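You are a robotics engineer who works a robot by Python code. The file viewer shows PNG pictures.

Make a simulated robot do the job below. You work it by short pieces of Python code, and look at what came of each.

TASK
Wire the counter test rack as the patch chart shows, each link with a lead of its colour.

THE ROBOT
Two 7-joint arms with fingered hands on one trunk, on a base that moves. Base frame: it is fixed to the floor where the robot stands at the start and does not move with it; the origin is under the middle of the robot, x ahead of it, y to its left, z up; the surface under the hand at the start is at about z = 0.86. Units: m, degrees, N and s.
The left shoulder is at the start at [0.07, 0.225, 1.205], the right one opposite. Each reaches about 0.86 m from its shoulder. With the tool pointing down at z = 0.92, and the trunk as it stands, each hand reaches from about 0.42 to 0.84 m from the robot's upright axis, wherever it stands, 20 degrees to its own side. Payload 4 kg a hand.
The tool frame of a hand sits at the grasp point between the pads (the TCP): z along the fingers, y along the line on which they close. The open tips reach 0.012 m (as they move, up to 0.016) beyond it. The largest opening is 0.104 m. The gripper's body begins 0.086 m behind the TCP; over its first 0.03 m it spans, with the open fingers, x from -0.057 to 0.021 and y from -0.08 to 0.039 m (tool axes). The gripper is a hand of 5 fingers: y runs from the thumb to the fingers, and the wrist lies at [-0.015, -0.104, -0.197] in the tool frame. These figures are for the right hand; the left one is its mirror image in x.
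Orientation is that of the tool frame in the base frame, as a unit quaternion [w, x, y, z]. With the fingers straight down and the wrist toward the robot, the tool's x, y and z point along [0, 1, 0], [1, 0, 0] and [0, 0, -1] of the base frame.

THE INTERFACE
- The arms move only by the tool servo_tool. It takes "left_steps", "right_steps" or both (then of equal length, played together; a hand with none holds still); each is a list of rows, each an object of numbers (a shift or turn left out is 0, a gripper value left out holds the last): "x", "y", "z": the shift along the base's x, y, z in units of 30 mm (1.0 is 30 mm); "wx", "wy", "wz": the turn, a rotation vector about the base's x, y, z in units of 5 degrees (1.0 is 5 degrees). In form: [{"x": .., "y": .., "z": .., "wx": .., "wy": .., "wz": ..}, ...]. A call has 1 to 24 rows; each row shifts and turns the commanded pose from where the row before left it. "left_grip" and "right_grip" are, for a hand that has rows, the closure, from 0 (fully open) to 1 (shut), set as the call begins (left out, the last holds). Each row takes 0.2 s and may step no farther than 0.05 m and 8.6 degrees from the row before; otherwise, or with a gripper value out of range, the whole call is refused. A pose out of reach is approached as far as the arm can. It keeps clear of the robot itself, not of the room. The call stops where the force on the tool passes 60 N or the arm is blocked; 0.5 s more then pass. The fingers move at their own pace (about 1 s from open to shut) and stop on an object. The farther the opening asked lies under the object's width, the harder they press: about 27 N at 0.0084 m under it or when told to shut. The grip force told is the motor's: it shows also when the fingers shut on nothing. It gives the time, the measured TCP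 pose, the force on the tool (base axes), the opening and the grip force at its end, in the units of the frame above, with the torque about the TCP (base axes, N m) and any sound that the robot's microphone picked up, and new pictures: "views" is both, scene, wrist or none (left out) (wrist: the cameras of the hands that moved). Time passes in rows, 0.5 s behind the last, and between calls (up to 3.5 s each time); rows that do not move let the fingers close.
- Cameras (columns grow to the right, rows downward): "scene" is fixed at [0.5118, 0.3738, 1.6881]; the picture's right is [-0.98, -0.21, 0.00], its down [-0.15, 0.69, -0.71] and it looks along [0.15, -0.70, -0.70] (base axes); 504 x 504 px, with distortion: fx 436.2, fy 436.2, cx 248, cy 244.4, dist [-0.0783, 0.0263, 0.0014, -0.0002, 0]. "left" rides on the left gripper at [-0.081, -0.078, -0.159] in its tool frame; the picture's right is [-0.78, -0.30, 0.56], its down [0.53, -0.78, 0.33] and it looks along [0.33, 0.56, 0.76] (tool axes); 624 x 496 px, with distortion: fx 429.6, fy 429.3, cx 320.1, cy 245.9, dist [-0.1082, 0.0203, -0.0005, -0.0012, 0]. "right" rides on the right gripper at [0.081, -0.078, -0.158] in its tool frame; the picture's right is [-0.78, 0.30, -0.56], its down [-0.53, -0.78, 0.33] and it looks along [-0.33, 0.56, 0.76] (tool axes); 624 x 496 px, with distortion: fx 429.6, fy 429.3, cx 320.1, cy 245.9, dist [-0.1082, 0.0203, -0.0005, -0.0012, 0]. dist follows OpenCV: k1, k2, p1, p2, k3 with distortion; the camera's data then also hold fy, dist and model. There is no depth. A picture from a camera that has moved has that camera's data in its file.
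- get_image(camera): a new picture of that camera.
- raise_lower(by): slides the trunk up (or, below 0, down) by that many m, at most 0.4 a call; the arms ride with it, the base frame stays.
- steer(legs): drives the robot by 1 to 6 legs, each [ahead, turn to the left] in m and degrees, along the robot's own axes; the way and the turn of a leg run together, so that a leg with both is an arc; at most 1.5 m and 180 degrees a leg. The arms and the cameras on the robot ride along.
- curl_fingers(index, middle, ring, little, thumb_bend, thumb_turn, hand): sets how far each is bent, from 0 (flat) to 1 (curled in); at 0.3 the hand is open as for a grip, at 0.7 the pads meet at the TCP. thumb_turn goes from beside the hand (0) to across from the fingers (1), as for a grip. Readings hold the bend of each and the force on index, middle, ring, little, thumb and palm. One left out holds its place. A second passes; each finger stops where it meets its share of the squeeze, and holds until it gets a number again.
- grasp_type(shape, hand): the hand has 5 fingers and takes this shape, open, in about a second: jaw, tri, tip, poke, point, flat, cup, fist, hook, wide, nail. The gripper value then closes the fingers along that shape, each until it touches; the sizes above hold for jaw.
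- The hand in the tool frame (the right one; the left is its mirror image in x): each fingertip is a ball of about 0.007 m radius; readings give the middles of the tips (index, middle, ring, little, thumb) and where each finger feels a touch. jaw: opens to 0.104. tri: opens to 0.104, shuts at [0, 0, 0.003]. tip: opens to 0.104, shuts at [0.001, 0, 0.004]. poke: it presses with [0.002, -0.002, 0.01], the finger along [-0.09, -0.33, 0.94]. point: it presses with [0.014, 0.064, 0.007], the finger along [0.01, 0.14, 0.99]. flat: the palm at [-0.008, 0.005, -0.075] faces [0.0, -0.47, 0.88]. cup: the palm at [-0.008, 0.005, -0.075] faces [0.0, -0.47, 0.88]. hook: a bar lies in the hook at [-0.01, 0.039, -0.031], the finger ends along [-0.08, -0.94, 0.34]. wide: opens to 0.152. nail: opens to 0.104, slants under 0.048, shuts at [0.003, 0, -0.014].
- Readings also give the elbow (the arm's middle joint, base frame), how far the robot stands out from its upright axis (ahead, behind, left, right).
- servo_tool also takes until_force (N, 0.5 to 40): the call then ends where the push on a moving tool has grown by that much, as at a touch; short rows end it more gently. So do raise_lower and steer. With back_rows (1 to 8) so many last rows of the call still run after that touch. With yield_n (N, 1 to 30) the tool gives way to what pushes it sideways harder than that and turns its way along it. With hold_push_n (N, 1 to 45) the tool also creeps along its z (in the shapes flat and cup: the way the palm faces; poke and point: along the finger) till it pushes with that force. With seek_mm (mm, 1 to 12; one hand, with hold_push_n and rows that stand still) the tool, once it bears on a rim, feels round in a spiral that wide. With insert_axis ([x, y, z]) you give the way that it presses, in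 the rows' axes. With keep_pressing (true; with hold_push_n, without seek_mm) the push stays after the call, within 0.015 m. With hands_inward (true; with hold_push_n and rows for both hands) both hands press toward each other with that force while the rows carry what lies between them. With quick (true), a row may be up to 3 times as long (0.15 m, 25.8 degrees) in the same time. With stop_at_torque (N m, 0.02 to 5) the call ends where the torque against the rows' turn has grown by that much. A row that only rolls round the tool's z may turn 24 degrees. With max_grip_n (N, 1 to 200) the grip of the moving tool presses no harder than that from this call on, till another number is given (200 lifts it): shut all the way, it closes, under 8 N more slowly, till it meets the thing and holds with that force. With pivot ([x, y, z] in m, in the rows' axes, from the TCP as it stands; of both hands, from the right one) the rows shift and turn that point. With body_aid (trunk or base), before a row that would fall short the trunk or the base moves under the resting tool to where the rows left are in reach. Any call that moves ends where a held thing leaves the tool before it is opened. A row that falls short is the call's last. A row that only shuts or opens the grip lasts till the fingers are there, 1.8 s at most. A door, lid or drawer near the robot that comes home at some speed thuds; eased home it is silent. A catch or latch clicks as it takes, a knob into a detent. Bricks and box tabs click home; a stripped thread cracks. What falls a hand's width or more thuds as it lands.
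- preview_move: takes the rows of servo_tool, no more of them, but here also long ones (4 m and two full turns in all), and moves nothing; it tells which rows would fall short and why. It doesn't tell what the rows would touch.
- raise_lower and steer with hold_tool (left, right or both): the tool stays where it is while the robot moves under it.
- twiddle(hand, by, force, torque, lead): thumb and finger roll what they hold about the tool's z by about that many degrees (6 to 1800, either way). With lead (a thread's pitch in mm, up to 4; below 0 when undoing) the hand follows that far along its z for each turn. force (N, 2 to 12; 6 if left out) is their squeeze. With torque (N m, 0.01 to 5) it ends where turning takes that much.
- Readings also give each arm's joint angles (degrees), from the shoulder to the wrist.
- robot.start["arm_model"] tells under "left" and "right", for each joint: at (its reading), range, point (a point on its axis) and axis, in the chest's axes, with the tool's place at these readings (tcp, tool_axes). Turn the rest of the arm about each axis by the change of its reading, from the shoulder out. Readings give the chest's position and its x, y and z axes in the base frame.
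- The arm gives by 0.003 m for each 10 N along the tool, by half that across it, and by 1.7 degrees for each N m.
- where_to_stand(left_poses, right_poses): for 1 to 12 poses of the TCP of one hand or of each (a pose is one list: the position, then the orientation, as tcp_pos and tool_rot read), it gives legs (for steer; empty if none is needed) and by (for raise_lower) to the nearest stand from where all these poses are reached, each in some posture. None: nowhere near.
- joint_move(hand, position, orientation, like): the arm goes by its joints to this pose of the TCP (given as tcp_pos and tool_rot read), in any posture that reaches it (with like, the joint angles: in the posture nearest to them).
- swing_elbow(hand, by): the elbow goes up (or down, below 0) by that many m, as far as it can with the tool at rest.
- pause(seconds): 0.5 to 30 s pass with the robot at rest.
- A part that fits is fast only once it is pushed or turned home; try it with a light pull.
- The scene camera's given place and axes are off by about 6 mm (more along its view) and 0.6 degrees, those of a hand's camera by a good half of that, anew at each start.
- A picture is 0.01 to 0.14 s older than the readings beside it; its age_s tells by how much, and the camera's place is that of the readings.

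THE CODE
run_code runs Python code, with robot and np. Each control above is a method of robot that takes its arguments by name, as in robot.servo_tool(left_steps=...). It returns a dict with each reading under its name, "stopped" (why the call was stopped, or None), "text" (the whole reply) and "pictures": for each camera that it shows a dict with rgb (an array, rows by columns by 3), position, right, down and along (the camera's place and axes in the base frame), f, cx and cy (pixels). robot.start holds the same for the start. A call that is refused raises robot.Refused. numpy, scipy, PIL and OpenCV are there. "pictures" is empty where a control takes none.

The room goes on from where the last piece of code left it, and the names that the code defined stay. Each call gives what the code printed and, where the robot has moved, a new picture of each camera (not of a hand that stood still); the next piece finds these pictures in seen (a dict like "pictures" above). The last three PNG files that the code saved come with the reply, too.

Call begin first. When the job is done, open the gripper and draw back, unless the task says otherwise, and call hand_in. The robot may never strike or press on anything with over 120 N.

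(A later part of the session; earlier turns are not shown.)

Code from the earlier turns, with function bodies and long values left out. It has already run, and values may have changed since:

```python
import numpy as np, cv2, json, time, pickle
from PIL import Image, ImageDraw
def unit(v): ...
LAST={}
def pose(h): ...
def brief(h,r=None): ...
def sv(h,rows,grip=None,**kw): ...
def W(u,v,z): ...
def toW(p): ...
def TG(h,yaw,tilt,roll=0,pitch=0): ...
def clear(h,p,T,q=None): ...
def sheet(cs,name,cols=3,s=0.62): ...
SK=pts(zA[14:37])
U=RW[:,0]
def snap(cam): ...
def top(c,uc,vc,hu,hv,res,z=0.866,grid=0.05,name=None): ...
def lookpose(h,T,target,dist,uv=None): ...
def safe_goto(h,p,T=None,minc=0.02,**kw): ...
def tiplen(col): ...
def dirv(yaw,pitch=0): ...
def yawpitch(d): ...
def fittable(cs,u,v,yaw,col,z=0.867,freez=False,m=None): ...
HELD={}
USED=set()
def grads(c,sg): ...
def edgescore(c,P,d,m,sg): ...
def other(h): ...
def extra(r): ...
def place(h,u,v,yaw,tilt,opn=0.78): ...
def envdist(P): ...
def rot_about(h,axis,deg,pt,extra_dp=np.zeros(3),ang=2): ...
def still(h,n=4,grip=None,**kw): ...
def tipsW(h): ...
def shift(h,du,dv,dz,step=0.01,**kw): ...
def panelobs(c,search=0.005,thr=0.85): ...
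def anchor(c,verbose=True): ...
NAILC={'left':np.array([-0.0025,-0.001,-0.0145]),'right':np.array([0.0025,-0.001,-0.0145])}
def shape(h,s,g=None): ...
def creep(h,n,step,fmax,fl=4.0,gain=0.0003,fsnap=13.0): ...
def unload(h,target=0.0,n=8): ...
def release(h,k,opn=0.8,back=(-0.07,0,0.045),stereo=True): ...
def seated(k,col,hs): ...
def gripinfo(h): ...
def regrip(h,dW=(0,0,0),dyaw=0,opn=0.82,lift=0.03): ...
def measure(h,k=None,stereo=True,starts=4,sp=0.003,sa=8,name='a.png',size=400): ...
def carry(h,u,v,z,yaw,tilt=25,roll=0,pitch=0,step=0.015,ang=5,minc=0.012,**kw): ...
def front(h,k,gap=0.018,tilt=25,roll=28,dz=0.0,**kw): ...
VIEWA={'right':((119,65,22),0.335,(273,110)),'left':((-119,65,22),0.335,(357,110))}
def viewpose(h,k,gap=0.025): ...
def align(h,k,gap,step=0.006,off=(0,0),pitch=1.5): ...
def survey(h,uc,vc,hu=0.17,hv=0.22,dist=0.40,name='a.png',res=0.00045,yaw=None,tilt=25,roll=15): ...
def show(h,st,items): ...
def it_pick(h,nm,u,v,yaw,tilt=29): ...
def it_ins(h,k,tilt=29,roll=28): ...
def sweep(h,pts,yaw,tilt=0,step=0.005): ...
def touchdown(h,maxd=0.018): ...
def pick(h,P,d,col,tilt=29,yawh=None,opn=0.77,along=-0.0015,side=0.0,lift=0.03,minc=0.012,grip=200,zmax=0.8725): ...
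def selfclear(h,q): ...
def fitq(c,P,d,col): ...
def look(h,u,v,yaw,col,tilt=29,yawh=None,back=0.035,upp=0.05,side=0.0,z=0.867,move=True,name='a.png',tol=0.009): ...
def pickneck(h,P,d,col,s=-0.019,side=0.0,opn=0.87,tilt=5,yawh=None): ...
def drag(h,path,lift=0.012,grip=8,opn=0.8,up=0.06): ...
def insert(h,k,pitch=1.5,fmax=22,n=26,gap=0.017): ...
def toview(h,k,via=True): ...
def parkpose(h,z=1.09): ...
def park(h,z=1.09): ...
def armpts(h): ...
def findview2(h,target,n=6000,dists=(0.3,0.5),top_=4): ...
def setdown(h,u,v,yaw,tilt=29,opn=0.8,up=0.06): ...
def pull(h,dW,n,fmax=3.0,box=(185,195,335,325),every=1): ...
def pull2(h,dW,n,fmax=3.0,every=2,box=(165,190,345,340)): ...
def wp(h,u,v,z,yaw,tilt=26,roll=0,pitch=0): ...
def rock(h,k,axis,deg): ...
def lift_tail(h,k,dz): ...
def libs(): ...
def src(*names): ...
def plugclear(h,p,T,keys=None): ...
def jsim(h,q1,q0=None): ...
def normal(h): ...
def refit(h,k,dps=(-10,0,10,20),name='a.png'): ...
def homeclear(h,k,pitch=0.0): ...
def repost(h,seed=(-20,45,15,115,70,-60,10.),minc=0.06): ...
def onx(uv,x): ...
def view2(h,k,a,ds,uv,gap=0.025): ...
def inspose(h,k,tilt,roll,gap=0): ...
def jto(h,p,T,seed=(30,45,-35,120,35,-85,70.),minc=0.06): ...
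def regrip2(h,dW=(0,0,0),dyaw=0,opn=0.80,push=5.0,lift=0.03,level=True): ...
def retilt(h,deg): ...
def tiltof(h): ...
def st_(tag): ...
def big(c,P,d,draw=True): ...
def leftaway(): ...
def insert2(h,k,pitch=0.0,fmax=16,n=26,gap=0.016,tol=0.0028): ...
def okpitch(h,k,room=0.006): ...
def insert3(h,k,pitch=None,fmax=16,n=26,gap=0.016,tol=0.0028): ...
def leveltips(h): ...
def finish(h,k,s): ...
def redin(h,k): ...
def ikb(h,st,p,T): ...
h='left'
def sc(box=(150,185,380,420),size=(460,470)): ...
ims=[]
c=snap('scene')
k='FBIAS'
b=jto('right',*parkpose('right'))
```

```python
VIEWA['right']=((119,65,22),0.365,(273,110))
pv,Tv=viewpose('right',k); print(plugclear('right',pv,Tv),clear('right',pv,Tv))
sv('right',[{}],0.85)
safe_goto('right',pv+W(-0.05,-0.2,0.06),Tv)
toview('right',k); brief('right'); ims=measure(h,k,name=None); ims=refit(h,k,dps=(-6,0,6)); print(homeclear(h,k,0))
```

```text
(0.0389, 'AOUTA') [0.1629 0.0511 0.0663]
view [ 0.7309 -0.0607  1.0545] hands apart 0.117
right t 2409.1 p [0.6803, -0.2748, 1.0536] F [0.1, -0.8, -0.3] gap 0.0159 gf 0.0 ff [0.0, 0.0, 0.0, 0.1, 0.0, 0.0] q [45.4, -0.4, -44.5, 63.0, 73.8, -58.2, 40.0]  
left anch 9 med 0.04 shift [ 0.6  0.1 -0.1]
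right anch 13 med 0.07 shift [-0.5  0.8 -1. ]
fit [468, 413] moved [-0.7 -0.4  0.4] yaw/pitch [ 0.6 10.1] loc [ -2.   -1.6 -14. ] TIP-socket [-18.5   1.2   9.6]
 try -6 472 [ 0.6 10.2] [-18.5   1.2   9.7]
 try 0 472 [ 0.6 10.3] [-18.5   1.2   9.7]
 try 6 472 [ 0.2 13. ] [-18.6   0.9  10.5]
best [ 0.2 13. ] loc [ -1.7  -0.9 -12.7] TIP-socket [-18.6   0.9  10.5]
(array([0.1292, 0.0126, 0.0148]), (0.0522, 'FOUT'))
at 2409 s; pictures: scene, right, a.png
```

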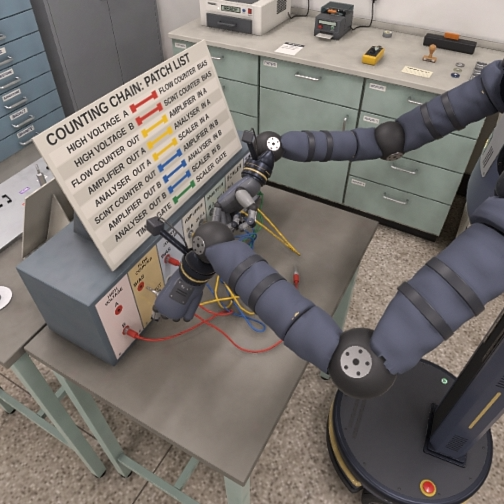

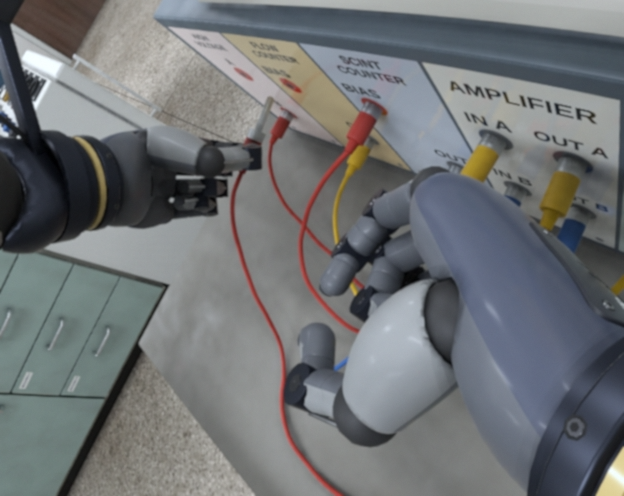

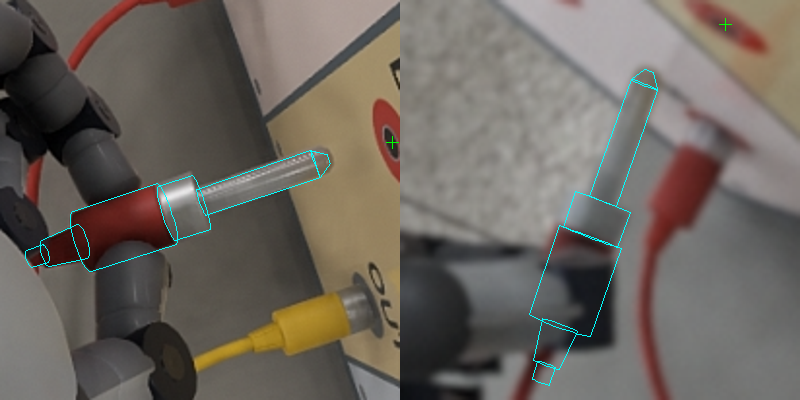

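```python
ims0=refit(h,k,dps=(-6,),name=None)
align(h,k,0.012,pitch=0.0); ims=measure(h,k,starts=4,name=None); sheet(ims0+ims,'a.png',2,1); print(homeclear(h,k,0))
```

```text
try -6 471 [ 0.5 11.3] [-18.5   1.1   9.8]
best [ 0.5 11.3] loc [ -1.8  -1.2 -13.3] TIP-socket [-18.5   1.1   9.8]
clear when home [0.128  0.0143 0.0202]
left anch 6 med 0.08 shift [ 0.6  0.4 -0.5]
right anch 10 med 0.07 shift [-0.5  0.9 -1. ]
fit [446, 446] moved [ 1.4 -0.2 -1. ] yaw/pitch [-0.4  1.8] loc [ -2.8  -1.1 -11.9] TIP-socket [-11.4  -1.2   0.9]
(array([0.1294, 0.014 , 0.0165]), (0.0527, 'FOUT'))
at 2411 s; pictures: scene, left, a.png
```

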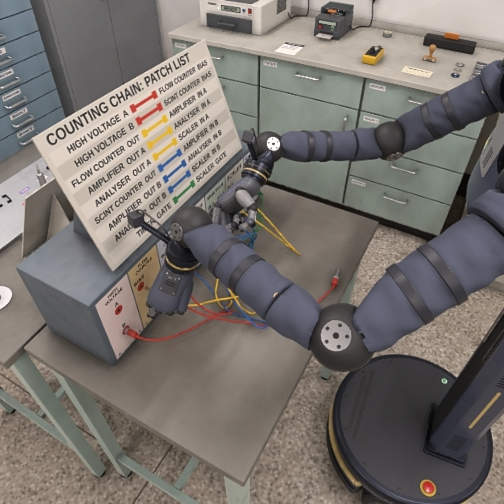

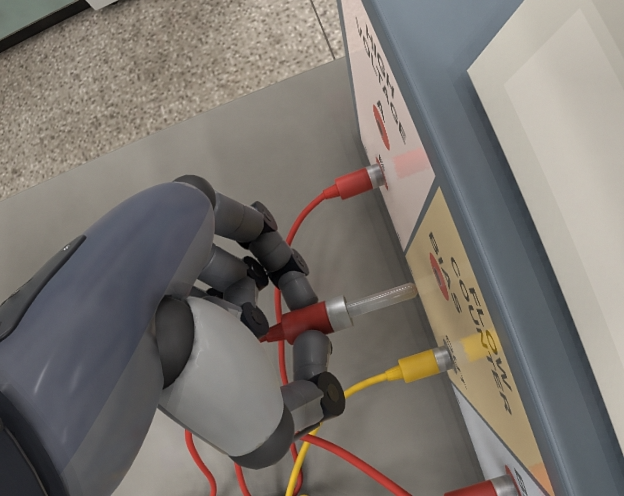

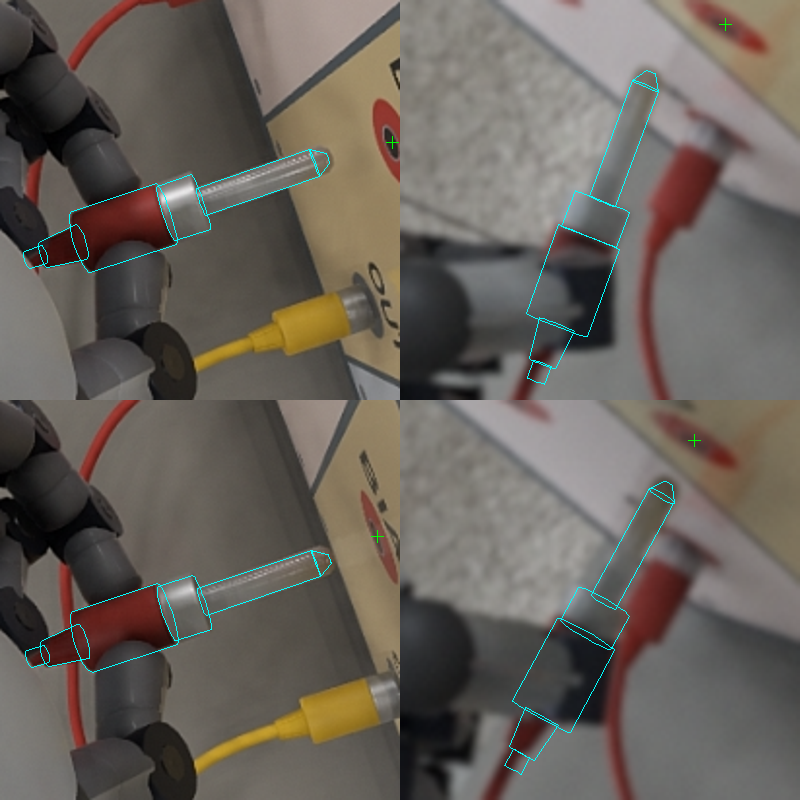

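```python
c=snap('scene'); top(c,0.64,-0.08,0.17,0.22,0.0006,name='a.png'); Image.fromarray(snap('right')['rgb']).save('b.png')
```

```text
at 2412 s; pictures: a.png, b.png
```

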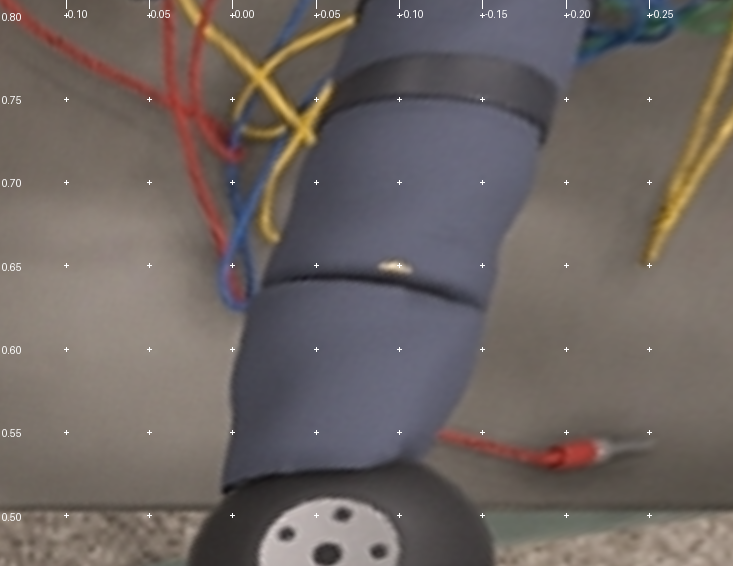

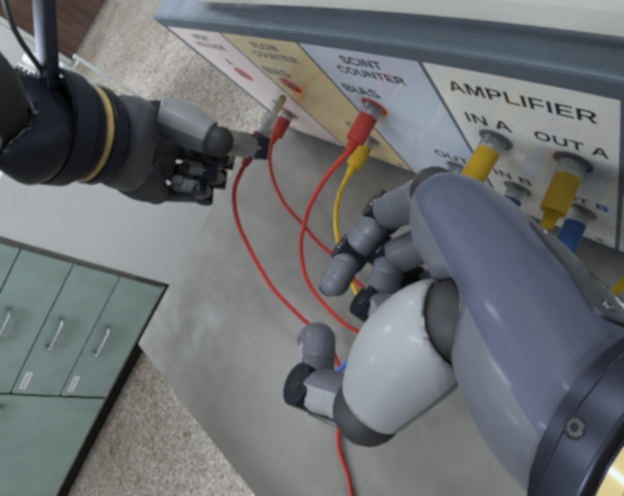

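```python
HELD[h]['dw']=unit(HELD[h]['dw']+dirv(-0.4,0.6)*1.0)  # mean of the fit and what the neck shows
Pt=SK[k]+W(-0.0114,-0.0012,0.0007); HELD[h]['Pw']=Pt-HELD[h]['dw']*tiplen('red')
s=redin(h,k); print(s)
if s: s=finish(h,k,s)
```

```text
clear when home [0.129  0.0146 0.0184]
1.0:[-0.0 -0.0 0.1|11] 2.0:[-0.0 0.1 -0.3|11] 3.0:[-0.1 0.2 -0.5|11] 4.0:[-0.4 -0.5 -0.4|11] 5.0:[-0.1 -0.6 -0.2|11] 6.0:[0.0 -0.5 -0.2|11] 7.0:[-0.0 -0.2 -0.1|11] 8.0:[0.2 -0.8 -0.2|10] 9.0:[-0.4 -0.7 -0.1|10] 10.0:[-0.6 -0.8 -0.1|10] 11.0:[-1.8 -0.5 -0.4|10] 12.0:[-2.1 -0.4 -0.1|15] travel [13.2 -0.9 -1.5]
1.2:[-2.3 -1.2 -1.1|23] 2.4:[-3.4 -0.7 -1.0|24] 3.6:[-5.5 -0.5 -1.0|24] 4.8:[-5.6 -1.2 -0.7|24] 6.0:[-4.2 -0.5 -0.3|24] 7.2:[-4.1 -0.5 -0.2|24] 8.4:[-4.1 -0.3 -0.5|25] 9.6:[-5.2 -0.6 -0.2|25] 10.8:[-6.7 -0.9 -0.5|24] 12.0:[-7.9 -1.3 -1.3|24] 13.2:[-8.9 -0.2 -0.5|25] 14.4:[-10.7 -0.6 -1.2|24] 15.6:[-12.0 -0.6 -0.7|24] 16.8:[-9.4 -0.3 -0.4|24] 18.0:[-9.3 0.1 -0.5|24] 19.2:[-8.8 0.2 -0.1|24] 20.4:[-8.8 0.2 -0.5|24] 21.6:[-9.0 -0.3 -0.4|24] 22.8:[-9.2 -0.8 -0.1|24]heard: snap 24.0:[-9.7 -0.4 -0.2|24] 25.2:[-8.9 -0.4 0.1|24] 26.4:[-11.9 0.3 0.1|24] 27.6:[-13.6 -0.3 -1.8|24] 28.8:[-14.6 -0.3 0.0|24] travel [21.4 -0.8 -0.4]
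True
force now [ 0.7 -0.3  0.6]
force now [ 1.6  0.4 -0.6]
force now [0.5 0.3 0.5]
left anch 8 med 0.03 shift [ 0.2  1.7 -1.2]
right anch 10 med 0.07 shift [-0.3  0.9 -1.2]
FBIAS body centre - socket [-18.1  -0.4  -0.5] [-1.  -3.6] [324, 322, 321]
at 2458 s; pictures: scene, left, a.png
```

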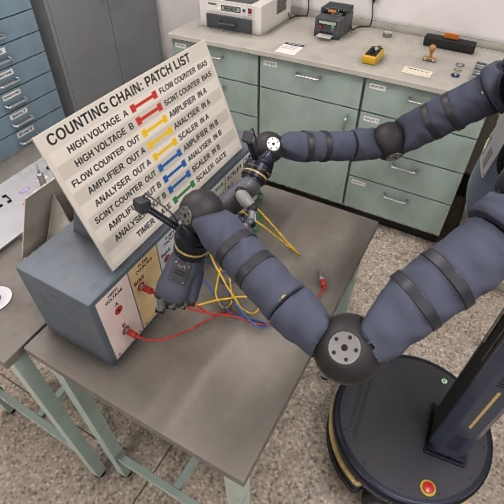

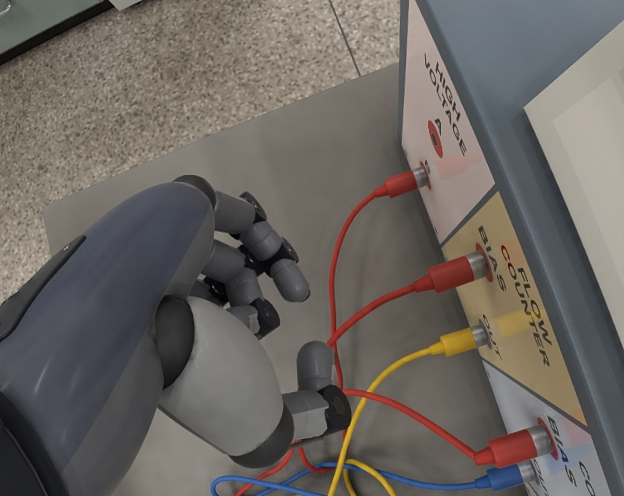

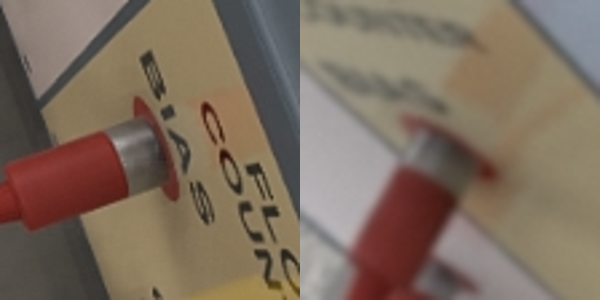

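```python
p,T=pose('right'); safe_goto('right',p+W(-0.04,-0.14,0.04),T); safe_goto('right',W(0.68,-0.46,1.08),parkpose('right')[1]); brief('right')
p,T=pose(h); safe_goto(h,p+W(-0.06,0,0.0),T); safe_goto(h,W(0.66,0.05,1.01),TG(h,-50,28,12)); brief(h)
c=survey(h,0.64,-0.06,hu=0.15,hv=0.2,dist=0.33,res=0.00037,yaw=-80); brief(h)
```

```text
right t 2461.9 p [0.5113, -0.6438, 1.0798] F [0.1, 0.2, -0.4] gap 0.016 gf 0.0 ff [0.0, 0.1, 0.1, 0.1, 0.0, 0.0] q [22.7, 60.5, -33.6, 132.9, 35.4, -73.0, 77.1]  
left t 2465.3 p [0.6449, -0.149, 1.0101] F [1.4, 0.0, 0.1] gap 0.021 gf 0.2 ff [0.0, 0.1, 0.1, 0.0, 0.0, 0.0] q [19.3, 68.7, -39.4, 119.1, 39.3, -57.2, 96.5]  
cam [0.557  0.0195 1.179 ]
left t 2467.2 p [0.5676, -0.1432, 0.9819] F [0.4, 0.4, 0.1] gap 0.021 gf 0.2 ff [0.1, 0.0, 0.0, 0.0, 0.1, 0.1] q [17.3, 77.8, -45.6, 118.7, 62.5, -41.2, 57.7]
at 2467 s; pictures: scene, right, left, a.png
```

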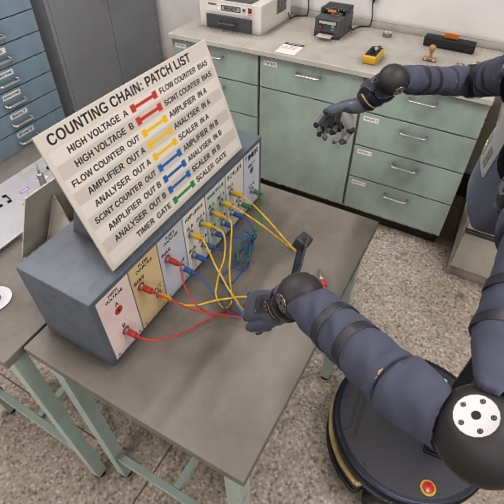

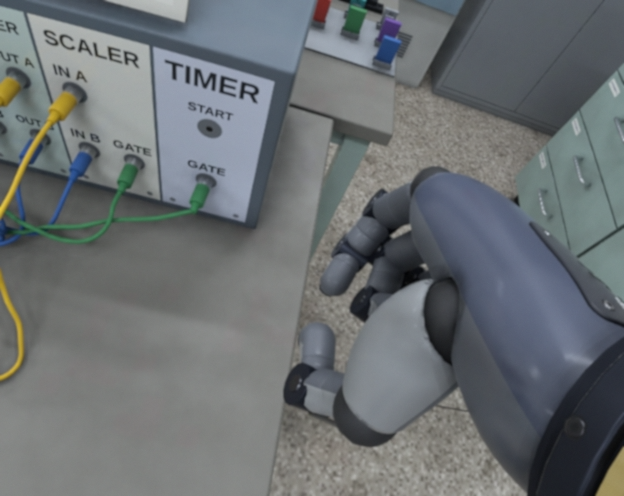

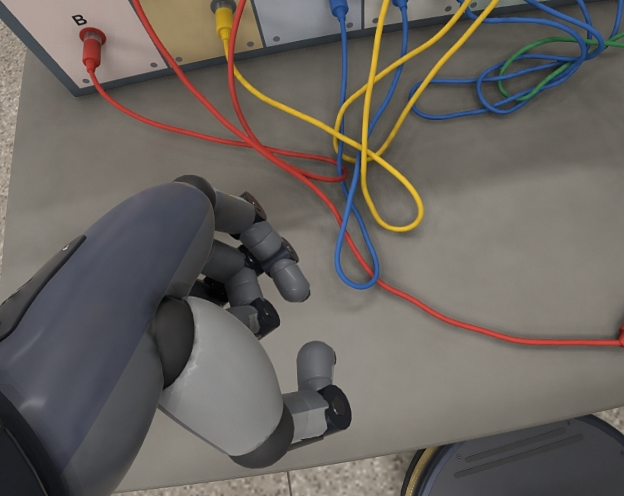

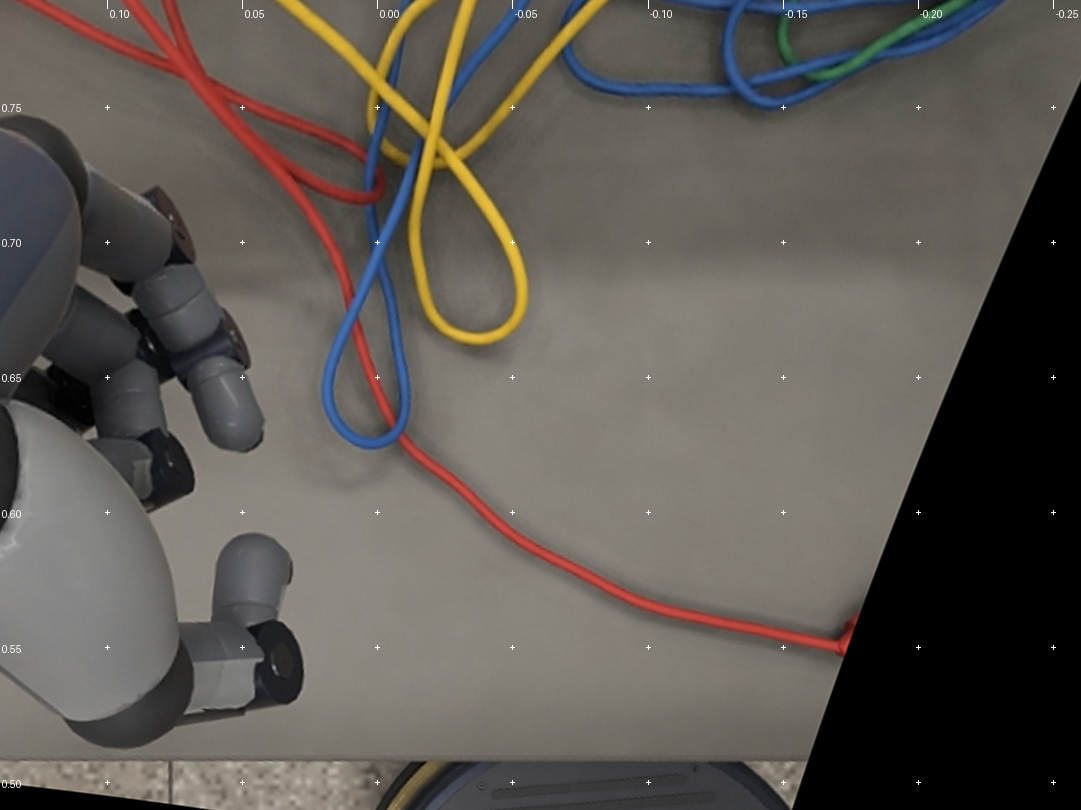

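```python
safe_goto(h,W(0.575,-0.10,0.945),TG(h,-60,28,3)); sv(h,[{}],0.78); c=snap(h); top(c,0.57,-0.17,0.07,0.09,0.00025,name='b.png',grid=0.02); brief(h)
best=None
for y0 in (-35,-55,-75):
    P,d=fittable([c],0.562,-0.187,y0,'red'); q=fitq(c,P,d,'red'); print(toW(P),yawpitch(d)[0],q)
    if best is None or q>best[0]: best=(q,P,d)
_,P,d=best
```

```text
left t 2469.2 p [0.5177, -0.268, 0.9464] F [0.8, -0.2, 1.0] gap 0.0227 gf 0.0 ff [0.0, 0.1, 0.1, 0.2, 0.1, 0.1] q [1.8, 49.3, -47.5, 130.9, -2.8, -65.5, 102.1]  
[ 0.5611 -0.185   0.867 ] -56.81952967460106 0.9280641674995422
[ 0.5612 -0.1851  0.867 ] -56.97506800952353 0.9278961420059204
[ 0.5611 -0.185   0.867 ] -56.715833354507225 0.9284334182739258
at 2469 s; pictures: scene, left, b.png
```

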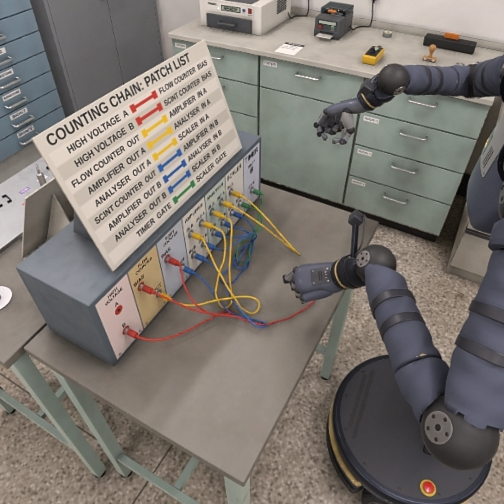

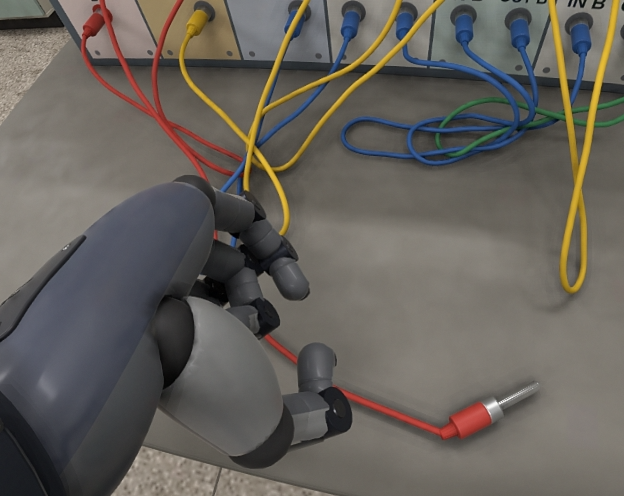

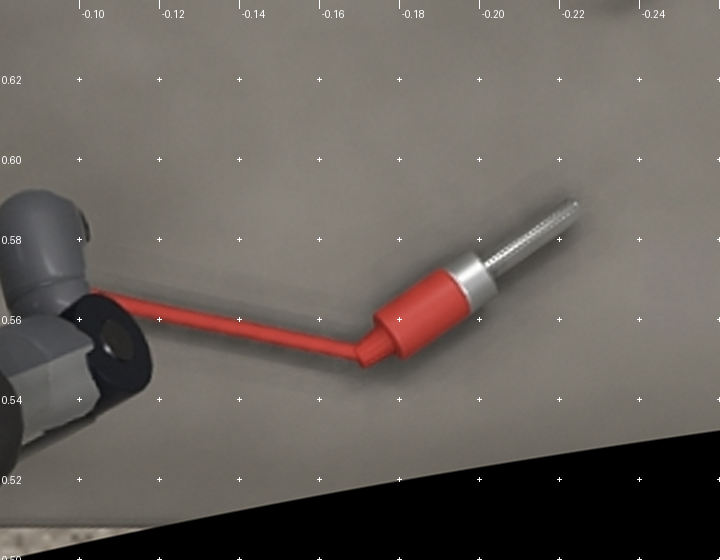

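```python
P,d,c,im=look(h,0.561,-0.185,-57,'red',tilt=29,name=None); brief(h)
ok=pick(h,P,d,'red',tilt=29,along=-0.002,opn=0.78); print(ok)
```

```text
plug [ 0.5611 -0.1844  0.867 ] -57.0 cover 0.93 selfclear 0.106
left t 2470.5 p [0.4732, -0.3145, 0.9022] F [-0.2, -0.5, 0.1] gap 0.0227 gf 0.1 ff [0.0, 0.1, 0.0, 0.0, 0.0, 0.0] q [-4.4, 36.9, -54.6, 125.0, -23.9, -67.8, 107.3]  
touch True tips z [0.8689 0.8699] ff [0.0, 0.1, 0.0, 0.0, 0.1, 0.0] Fz 1.44
left t 2480.5 p [0.4823, -0.3463, 0.8845] F [-0.1, 1.0, 0.9] gap 0.0059 gf 15.3 ff [13.8, 0.0, 0.0, 0.0, 13.3, 0.0] q [-2.3, 30.5, -54.9, 119.0, -23.7, -67.5, 105.5]  
contacts below tip centres mm [3.6 3.4] gap 0.0059 N 13.8
fit [238, 183] moved [-0.5 -1.2 -0.3] yaw/pitch [-70.4  -3.2] loc [ -4.7  -2.1 -11.9]
True
at 2480 s; pictures: scene, left, a.png
```

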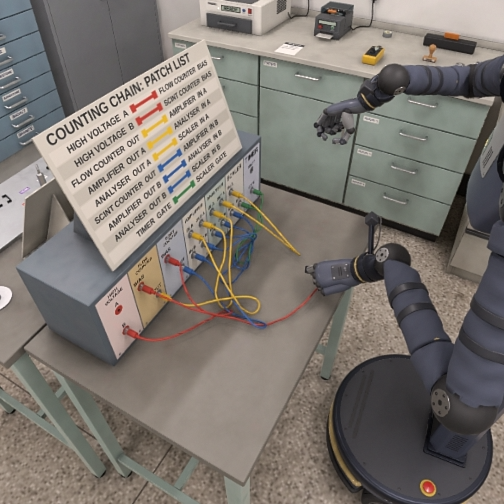

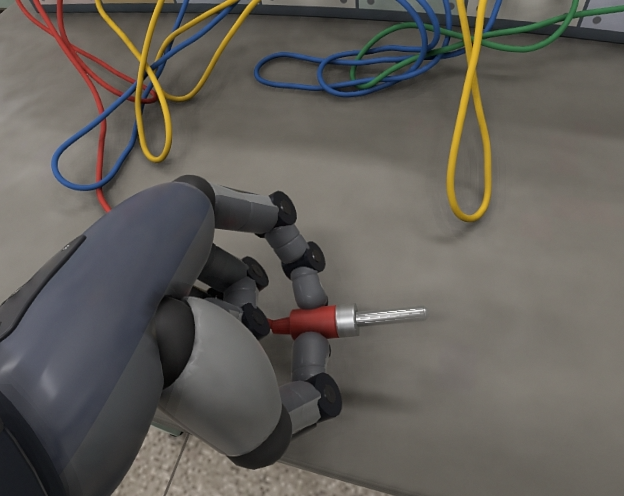

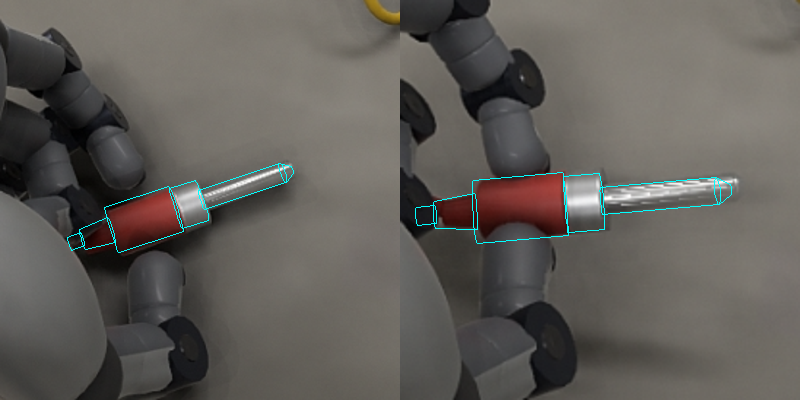

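```python
regrip(h,dW=(0.018,0.006,0),dyaw=-40,opn=0.80)
```

```text
tips z [0.8673 0.8686] [0.8, 0.1, 0.1, 0.0, 0.1, 0.1]
left t 2492.4 p [0.5022, -0.3448, 0.8856] F [-0.5, 0.4, -0.3] gap 0.0084 gf 11.4 ff [9.3, 0.1, 0.0, 0.0, 9.6, 0.1] q [21.8, 47.3, -68.7, 112.7, 16.2, -36.3, 74.0]  
contacts below tip centres mm [0.6 2. ] gap 0.0084 N 9.3
fit [269, 269] moved [-1.  -2.9 -0.4] yaw/pitch [-93.9  -2.1] loc [ -4.9  -1.7 -11.7]
at 2492 s; pictures: scene, left, a.png
```

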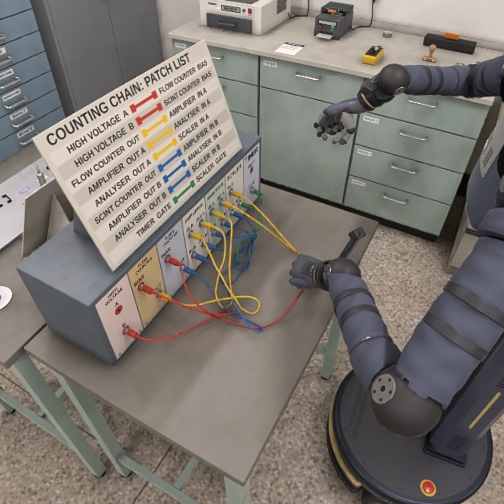

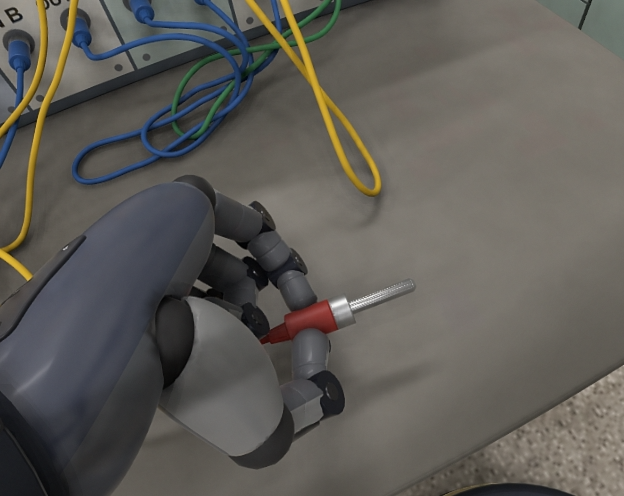

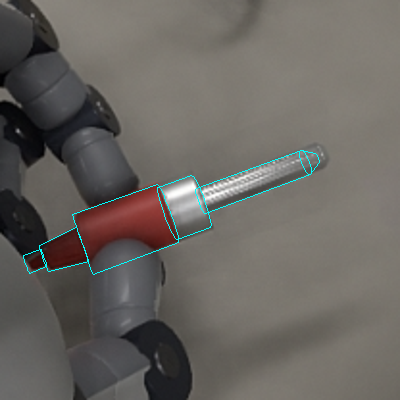

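```python
k='HVA'; HELD[h]['d']=TG(h,0,29).T@U; HELD[h]['P']=NAILC[h]+TG(h,0,29).T@U*0.002+[0,0,0.001]
ims=[]
for (u,v,z,y,rl) in [(0.57,-0.08,0.915,-80,3),(0.575,0.04,0.925,-50,10),(0.61,0.14,0.955,-25,18),(0.69,0.185,0.99,-5,24),(0.76,0.186,0.995,0,26)]:
    carry(h,u,v,z,y,29,rl,step=0.012); print(LAST[h+'_finger_gap'],LAST[h+'_finger forces'][0],np.round(toW(LAST[h+'_force']),1),LAST[h+'_joint angles'])
    if LAST[h+'_finger forces'][0]<3: raise RuntimeError('lost')
front(h,k,tilt=29,roll=26,gap=0.018,step=0.008)
pv,Tv=viewpose('right',k); print(plugclear('right',pv,Tv),clear('right',pv,Tv))
safe_goto('right',pv+W(-0.05,-0.2,0.05),Tv)
toview('right',k); brief('right'); ims=measure(h,k,name=None); ims=refit(h,k,dps=(-6,0,6,12)); print(homeclear(h,k,0))
```

```text
0.0084 9.3 [-0.7  0.4 -0.2] [9.7, 60.1, -57.4, 119.9, 7.9, -36.5, 91.3]
0.0084 9.2 [-0.2 -0.9  0. ] [-2.8, 69.9, -42.2, 120.7, 8.6, -43.9, 117.4]
0.0084 9.1 [0.4 0.4 0.4] [2.3, 76.3, -37.0, 114.8, 28.8, -48.7, 127.7]
0.0084 8.9 [ 0.7  0.8 -0.9] [17.7, 65.2, -32.6, 101.7, 41.6, -65.1, 125.8]
0.0083 8.8 [ 0.6 -0.8 -0.1] [31.5, 53.5, -35.6, 87.6, 40.0, -71.8, 122.1]
clear when home [0.122  0.0267 0.0498] q [37.2, 47.7, -36.8, 78.9, 38.0, -71.3, 118.3] F [0.0058 0.3162 0.2   ] gap 0.008
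(0.0352, 'AINA') [0.1629 0.0511 0.0663]
view [0.7309 0.0094 1.0545] hands apart 0.119
right t 2511.4 p [0.7001, -0.2094, 1.0524] F [-0.6, -0.1, -1.2] gap 0.016 gf 0.0 ff [0.1, 0.0, 0.0, 0.0, 0.0, 0.0] q [54.8, -7.5, -58.5, 48.5, 84.6, -47.8, 39.0]  
left anch 6 med 0.07 shift [ 0.5  0.5 -0.3]
right anch 11 med 0.08 shift [ 0.2  0.3 -1.4]
fit [487, 487] moved [-1.5 -0.6 -1.4] yaw/pitch [1.  6.5] loc [ -2.2  -1.  -11.9] TIP-socket [-19.4   0.2   2.5]
 try -6 489 [0.9 7.1] [-19.4   0.2   2.7]
 try 0 489 [0.9 6.5] [-19.4   0.2   2.5]
 try 6 489 [1.  6.5] [-19.4   0.2   2.5]
 try 12 489 [1.  6.6] [-19.4   0.3   2.5]
best [0.9 6.5] loc [ -2.2  -1.  -11.9] TIP-socket [-19.4   0.2   2.5]
(array([0.127 , 0.0194, 0.0412]), (0.0354, 'FBIAS'))
at 2511 s; pictures: scene, right, left, a.png
```

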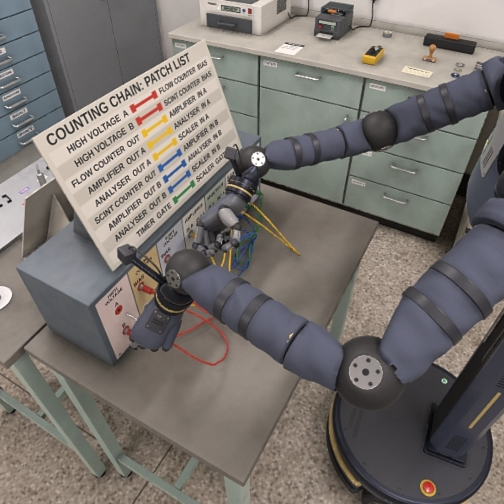

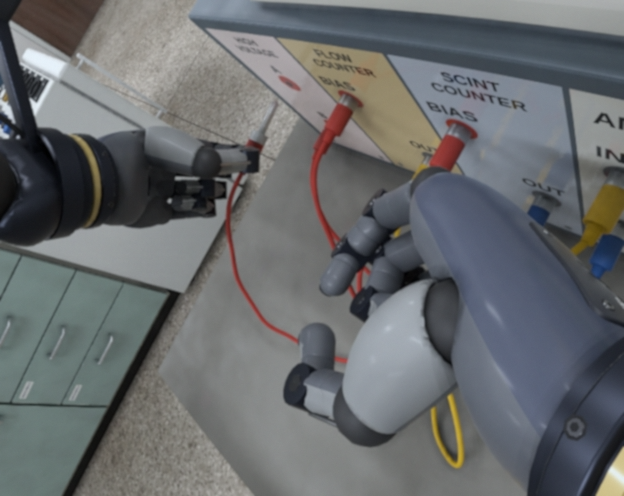

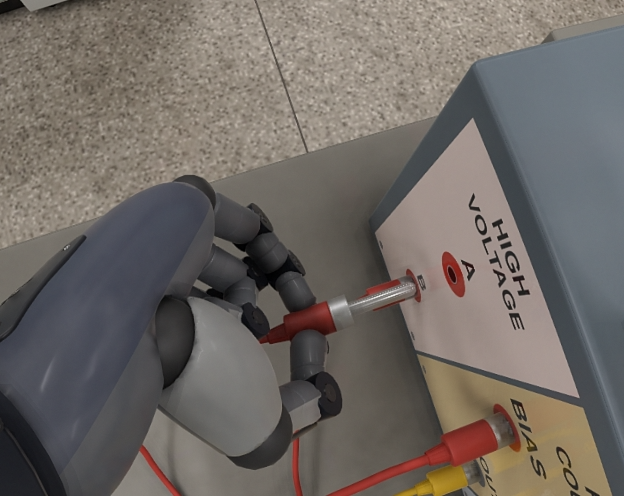

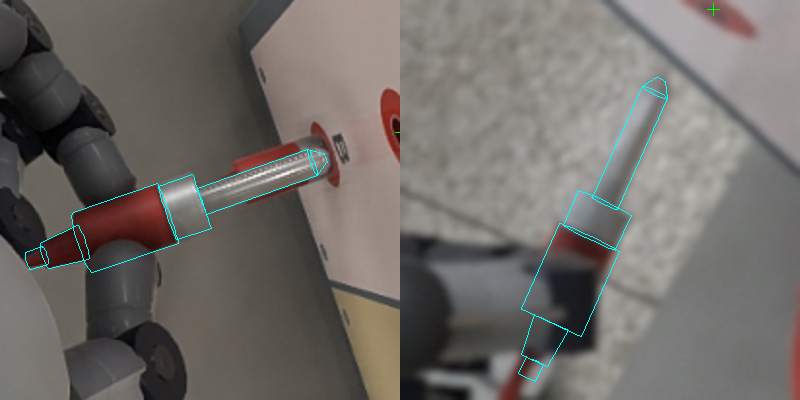

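```python
align(h,k,0.012,pitch=1.0); ims=measure(h,k,starts=4,name='b.png')
H=HELD[h]; e=toW(H['Pw']+H['dw']*tiplen('red')-SK[k]); yp=yawpitch(H['dw'])
if np.hypot(e[1],e[2])<0.0028 and abs(yp[0])<3 and abs(yp[1]-1)<3:
    align(h,k,0.002,pitch=1.0); s=creep(h,12,0.001,8); F=toW(LAST[h+'_mean force'])
    if F[0]>-7 and np.hypot(*F[1:])<3: s=creep(h,30,0.0012,17,fsnap=14)
    print(s)
    if s: s=finish(h,k,s)
```

```text
clear when home [0.1259 0.0203 0.0426]
left anch 5 med 0.04 shift [0.  1.3 0.4]
right anch 11 med 0.09 shift [ 0.   0.1 -1.2]
fit [496, 496] moved [ 1.2 -1.2 -1.9] yaw/pitch [-0.1  0.8] loc [-2.4 -1.3 -9.4] TIP-socket [-11.7   0.4  -0.4]
clear when home [0.1278 0.0218 0.0434]
1.0:[-0.4 0.3 -0.2|9] 2.0:[0.3 -0.1 -0.2|9] 3.0:[0.0 -0.1 0.3|9] 4.0:[0.0 -0.2 -0.3|10] 5.0:[-0.3 0.0 -0.0|10] 6.0:[-0.1 0.6 -0.4|10] 7.0:[-0.4 0.4 -0.4|10] 8.0:[-0.0 0.2 -0.3|10] 9.0:[-0.1 -0.1 -0.6|10] 10.0:[-1.0 0.4 -0.5|10] 11.0:[-1.6 -0.1 -0.5|9] 12.0:[-2.6 -0.5 -0.9|19] travel [11.8 -1.2  2.3]
1.2:[-3.6 -0.4 -0.4|21] 2.4:[-4.3 -0.8 -0.1|21] 3.6:[-3.2 -0.4 -0.3|21] 4.8:[-2.9 -0.7 0.0|21] 6.0:[-3.1 -0.5 -0.1|21] 7.2:[-3.4 0.0 -0.6|22] 8.4:[-4.0 -0.2 -0.6|22] 9.6:[-4.9 -0.6 -0.5|22] 10.8:[-6.2 -0.2 -0.6|22] 12.0:[-7.9 -0.5 -0.5|22] 13.2:[-9.2 -0.9 -0.5|22] 14.4:[-10.8 -0.5 -0.2|22] 15.6:[-11.8 -0.3 -1.1|23] 16.8:[-8.8 -0.4 -0.3|23] 18.0:[-8.6 -0.4 0.2|23] 19.2:[-9.2 -0.8 -0.5|22] 20.4:[-9.0 -0.7 -0.3|22] 21.6:[-8.8 -1.2 -0.2|22] 22.8:[-9.0 -0.8 -0.1|22]heard: snap 24.0:[-9.1 -0.3 -0.2|22] 25.2:[-11.3 0.4 -0.4|22] 26.4:[-13.8 -0.5 -0.4|22] 27.6:[-14.2 -1.0 -0.9|22] travel [21.1 -0.4 -2.8]
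True
force now [1.3 0.4 0.2]
force now [2.  0.4 0.3]
force now [ 0.5 -0.3  0.8]
left anch 6 med 0.02 shift [-0.   0.5 -1.1]
right anch 9 med 0.04 shift [ 0.3  0.2 -1.5]
HVA body centre - socket [-18.1  -0.2  -0.4] [0.8 0.2] [351, 351, 349]
at 2563 s; pictures: scene, left, b.png, a.png
```

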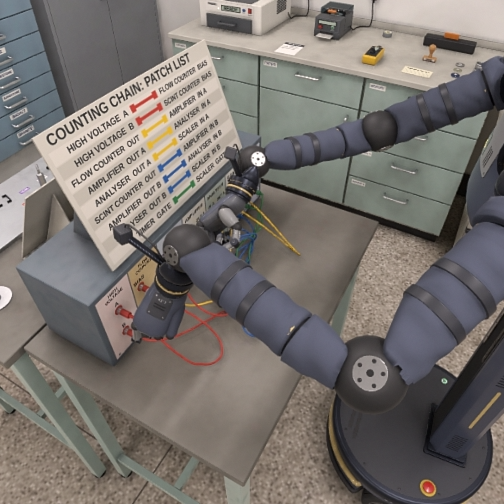

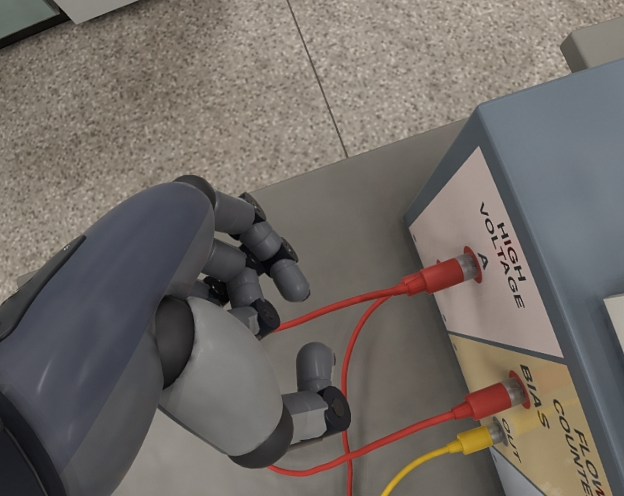

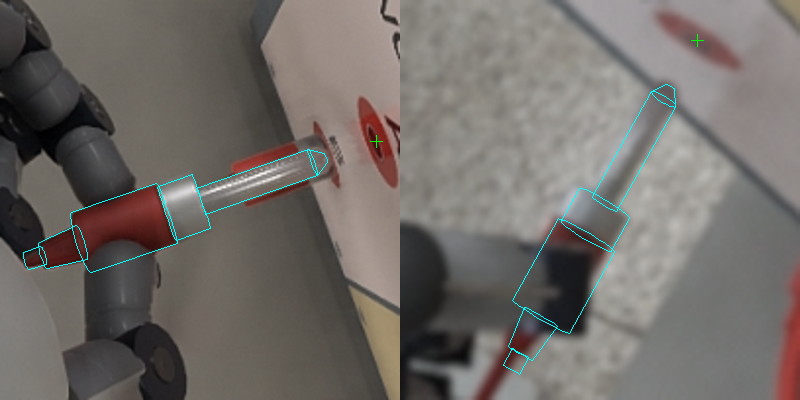

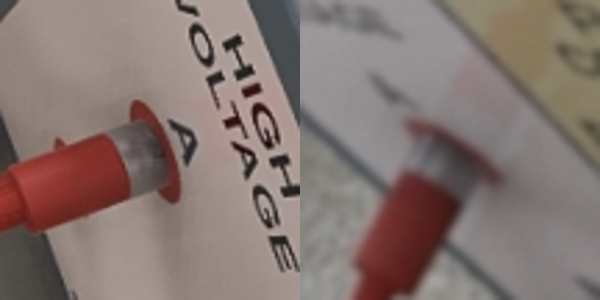

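```python
p,T=pose('right'); safe_goto('right',p+W(-0.04,-0.14,0.04),T); safe_goto('right',W(0.66,-0.52,1.09),parkpose('right')[1]); brief('right')
p,T=pose(h); safe_goto(h,p+W(-0.05,0,0.03),T)
COL=dict(HVA='red',FBIAS='red',HVB='red',SBIAS='red',FOUT='yellow',AINA='yellow',AOUTA='yellow',NINA='yellow',NOUTA='yellow',CINA='yellow',SOUT='blue',AINB='blue',AOUTB='blue',NINB='blue',NOUTB='blue',CINB='blue',TGATE='green',CGATE='green')
print(set(COL)==set(USED))
VW=[]
for vc in (0.12,-0.08,-0.27):
    T=TG(h,-35,32,22); p=lookpose(h,T,W(0.845,vc,0.96),0.30,(450,230))
    print(np.round(toW(p),3),plugclear(h,p,T),np.round(clear(h,p,T),3))
    safe_goto(h,p,T,minc=0.03); sv(h,[{}]); c=anchor(snap(h)); VW.append(c); print(np.round(toW(c['position']),3))
for i,c in enumerate(VW): Image.fromarray(np.asarray(c['rgb'],np.uint8)).save('v%d.png'%i)
```

```text
right t 2567.6 p [0.4755, -0.6932, 1.0906] F [0.3, 0.5, 1.0] gap 0.016 gf 0.0 ff [0.0, 0.1, 0.0, 0.1, 0.0, 0.1] q [38.9, 83.9, -55.8, 134.8, 42.2, -53.0, 85.3]  
True
[0.737 0.15  1.037] (0.0705, 'HVA') [0.178 0.11  0.133]
left anch 6 med 0.04 shift [0.3 0.7 0.1]
[0.722 0.153 1.235]
[ 0.737 -0.05   1.037] (0.0717, 'AINA') [0.178 0.11  0.125]
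left anch 11 med 0.05 shift [1.3 0.6 1. ]
[ 0.722 -0.047  1.235]
[ 0.737 -0.24   1.037] (0.0699, 'CINA') [0.178 0.11  0.125]
left anch 12 med 0.04 shift [ 1.  -0.7 -0.7]
[ 0.724 -0.238  1.235]
at 2575 s; pictures: scene, right, left, v0.png, v1.png, v2.png
```

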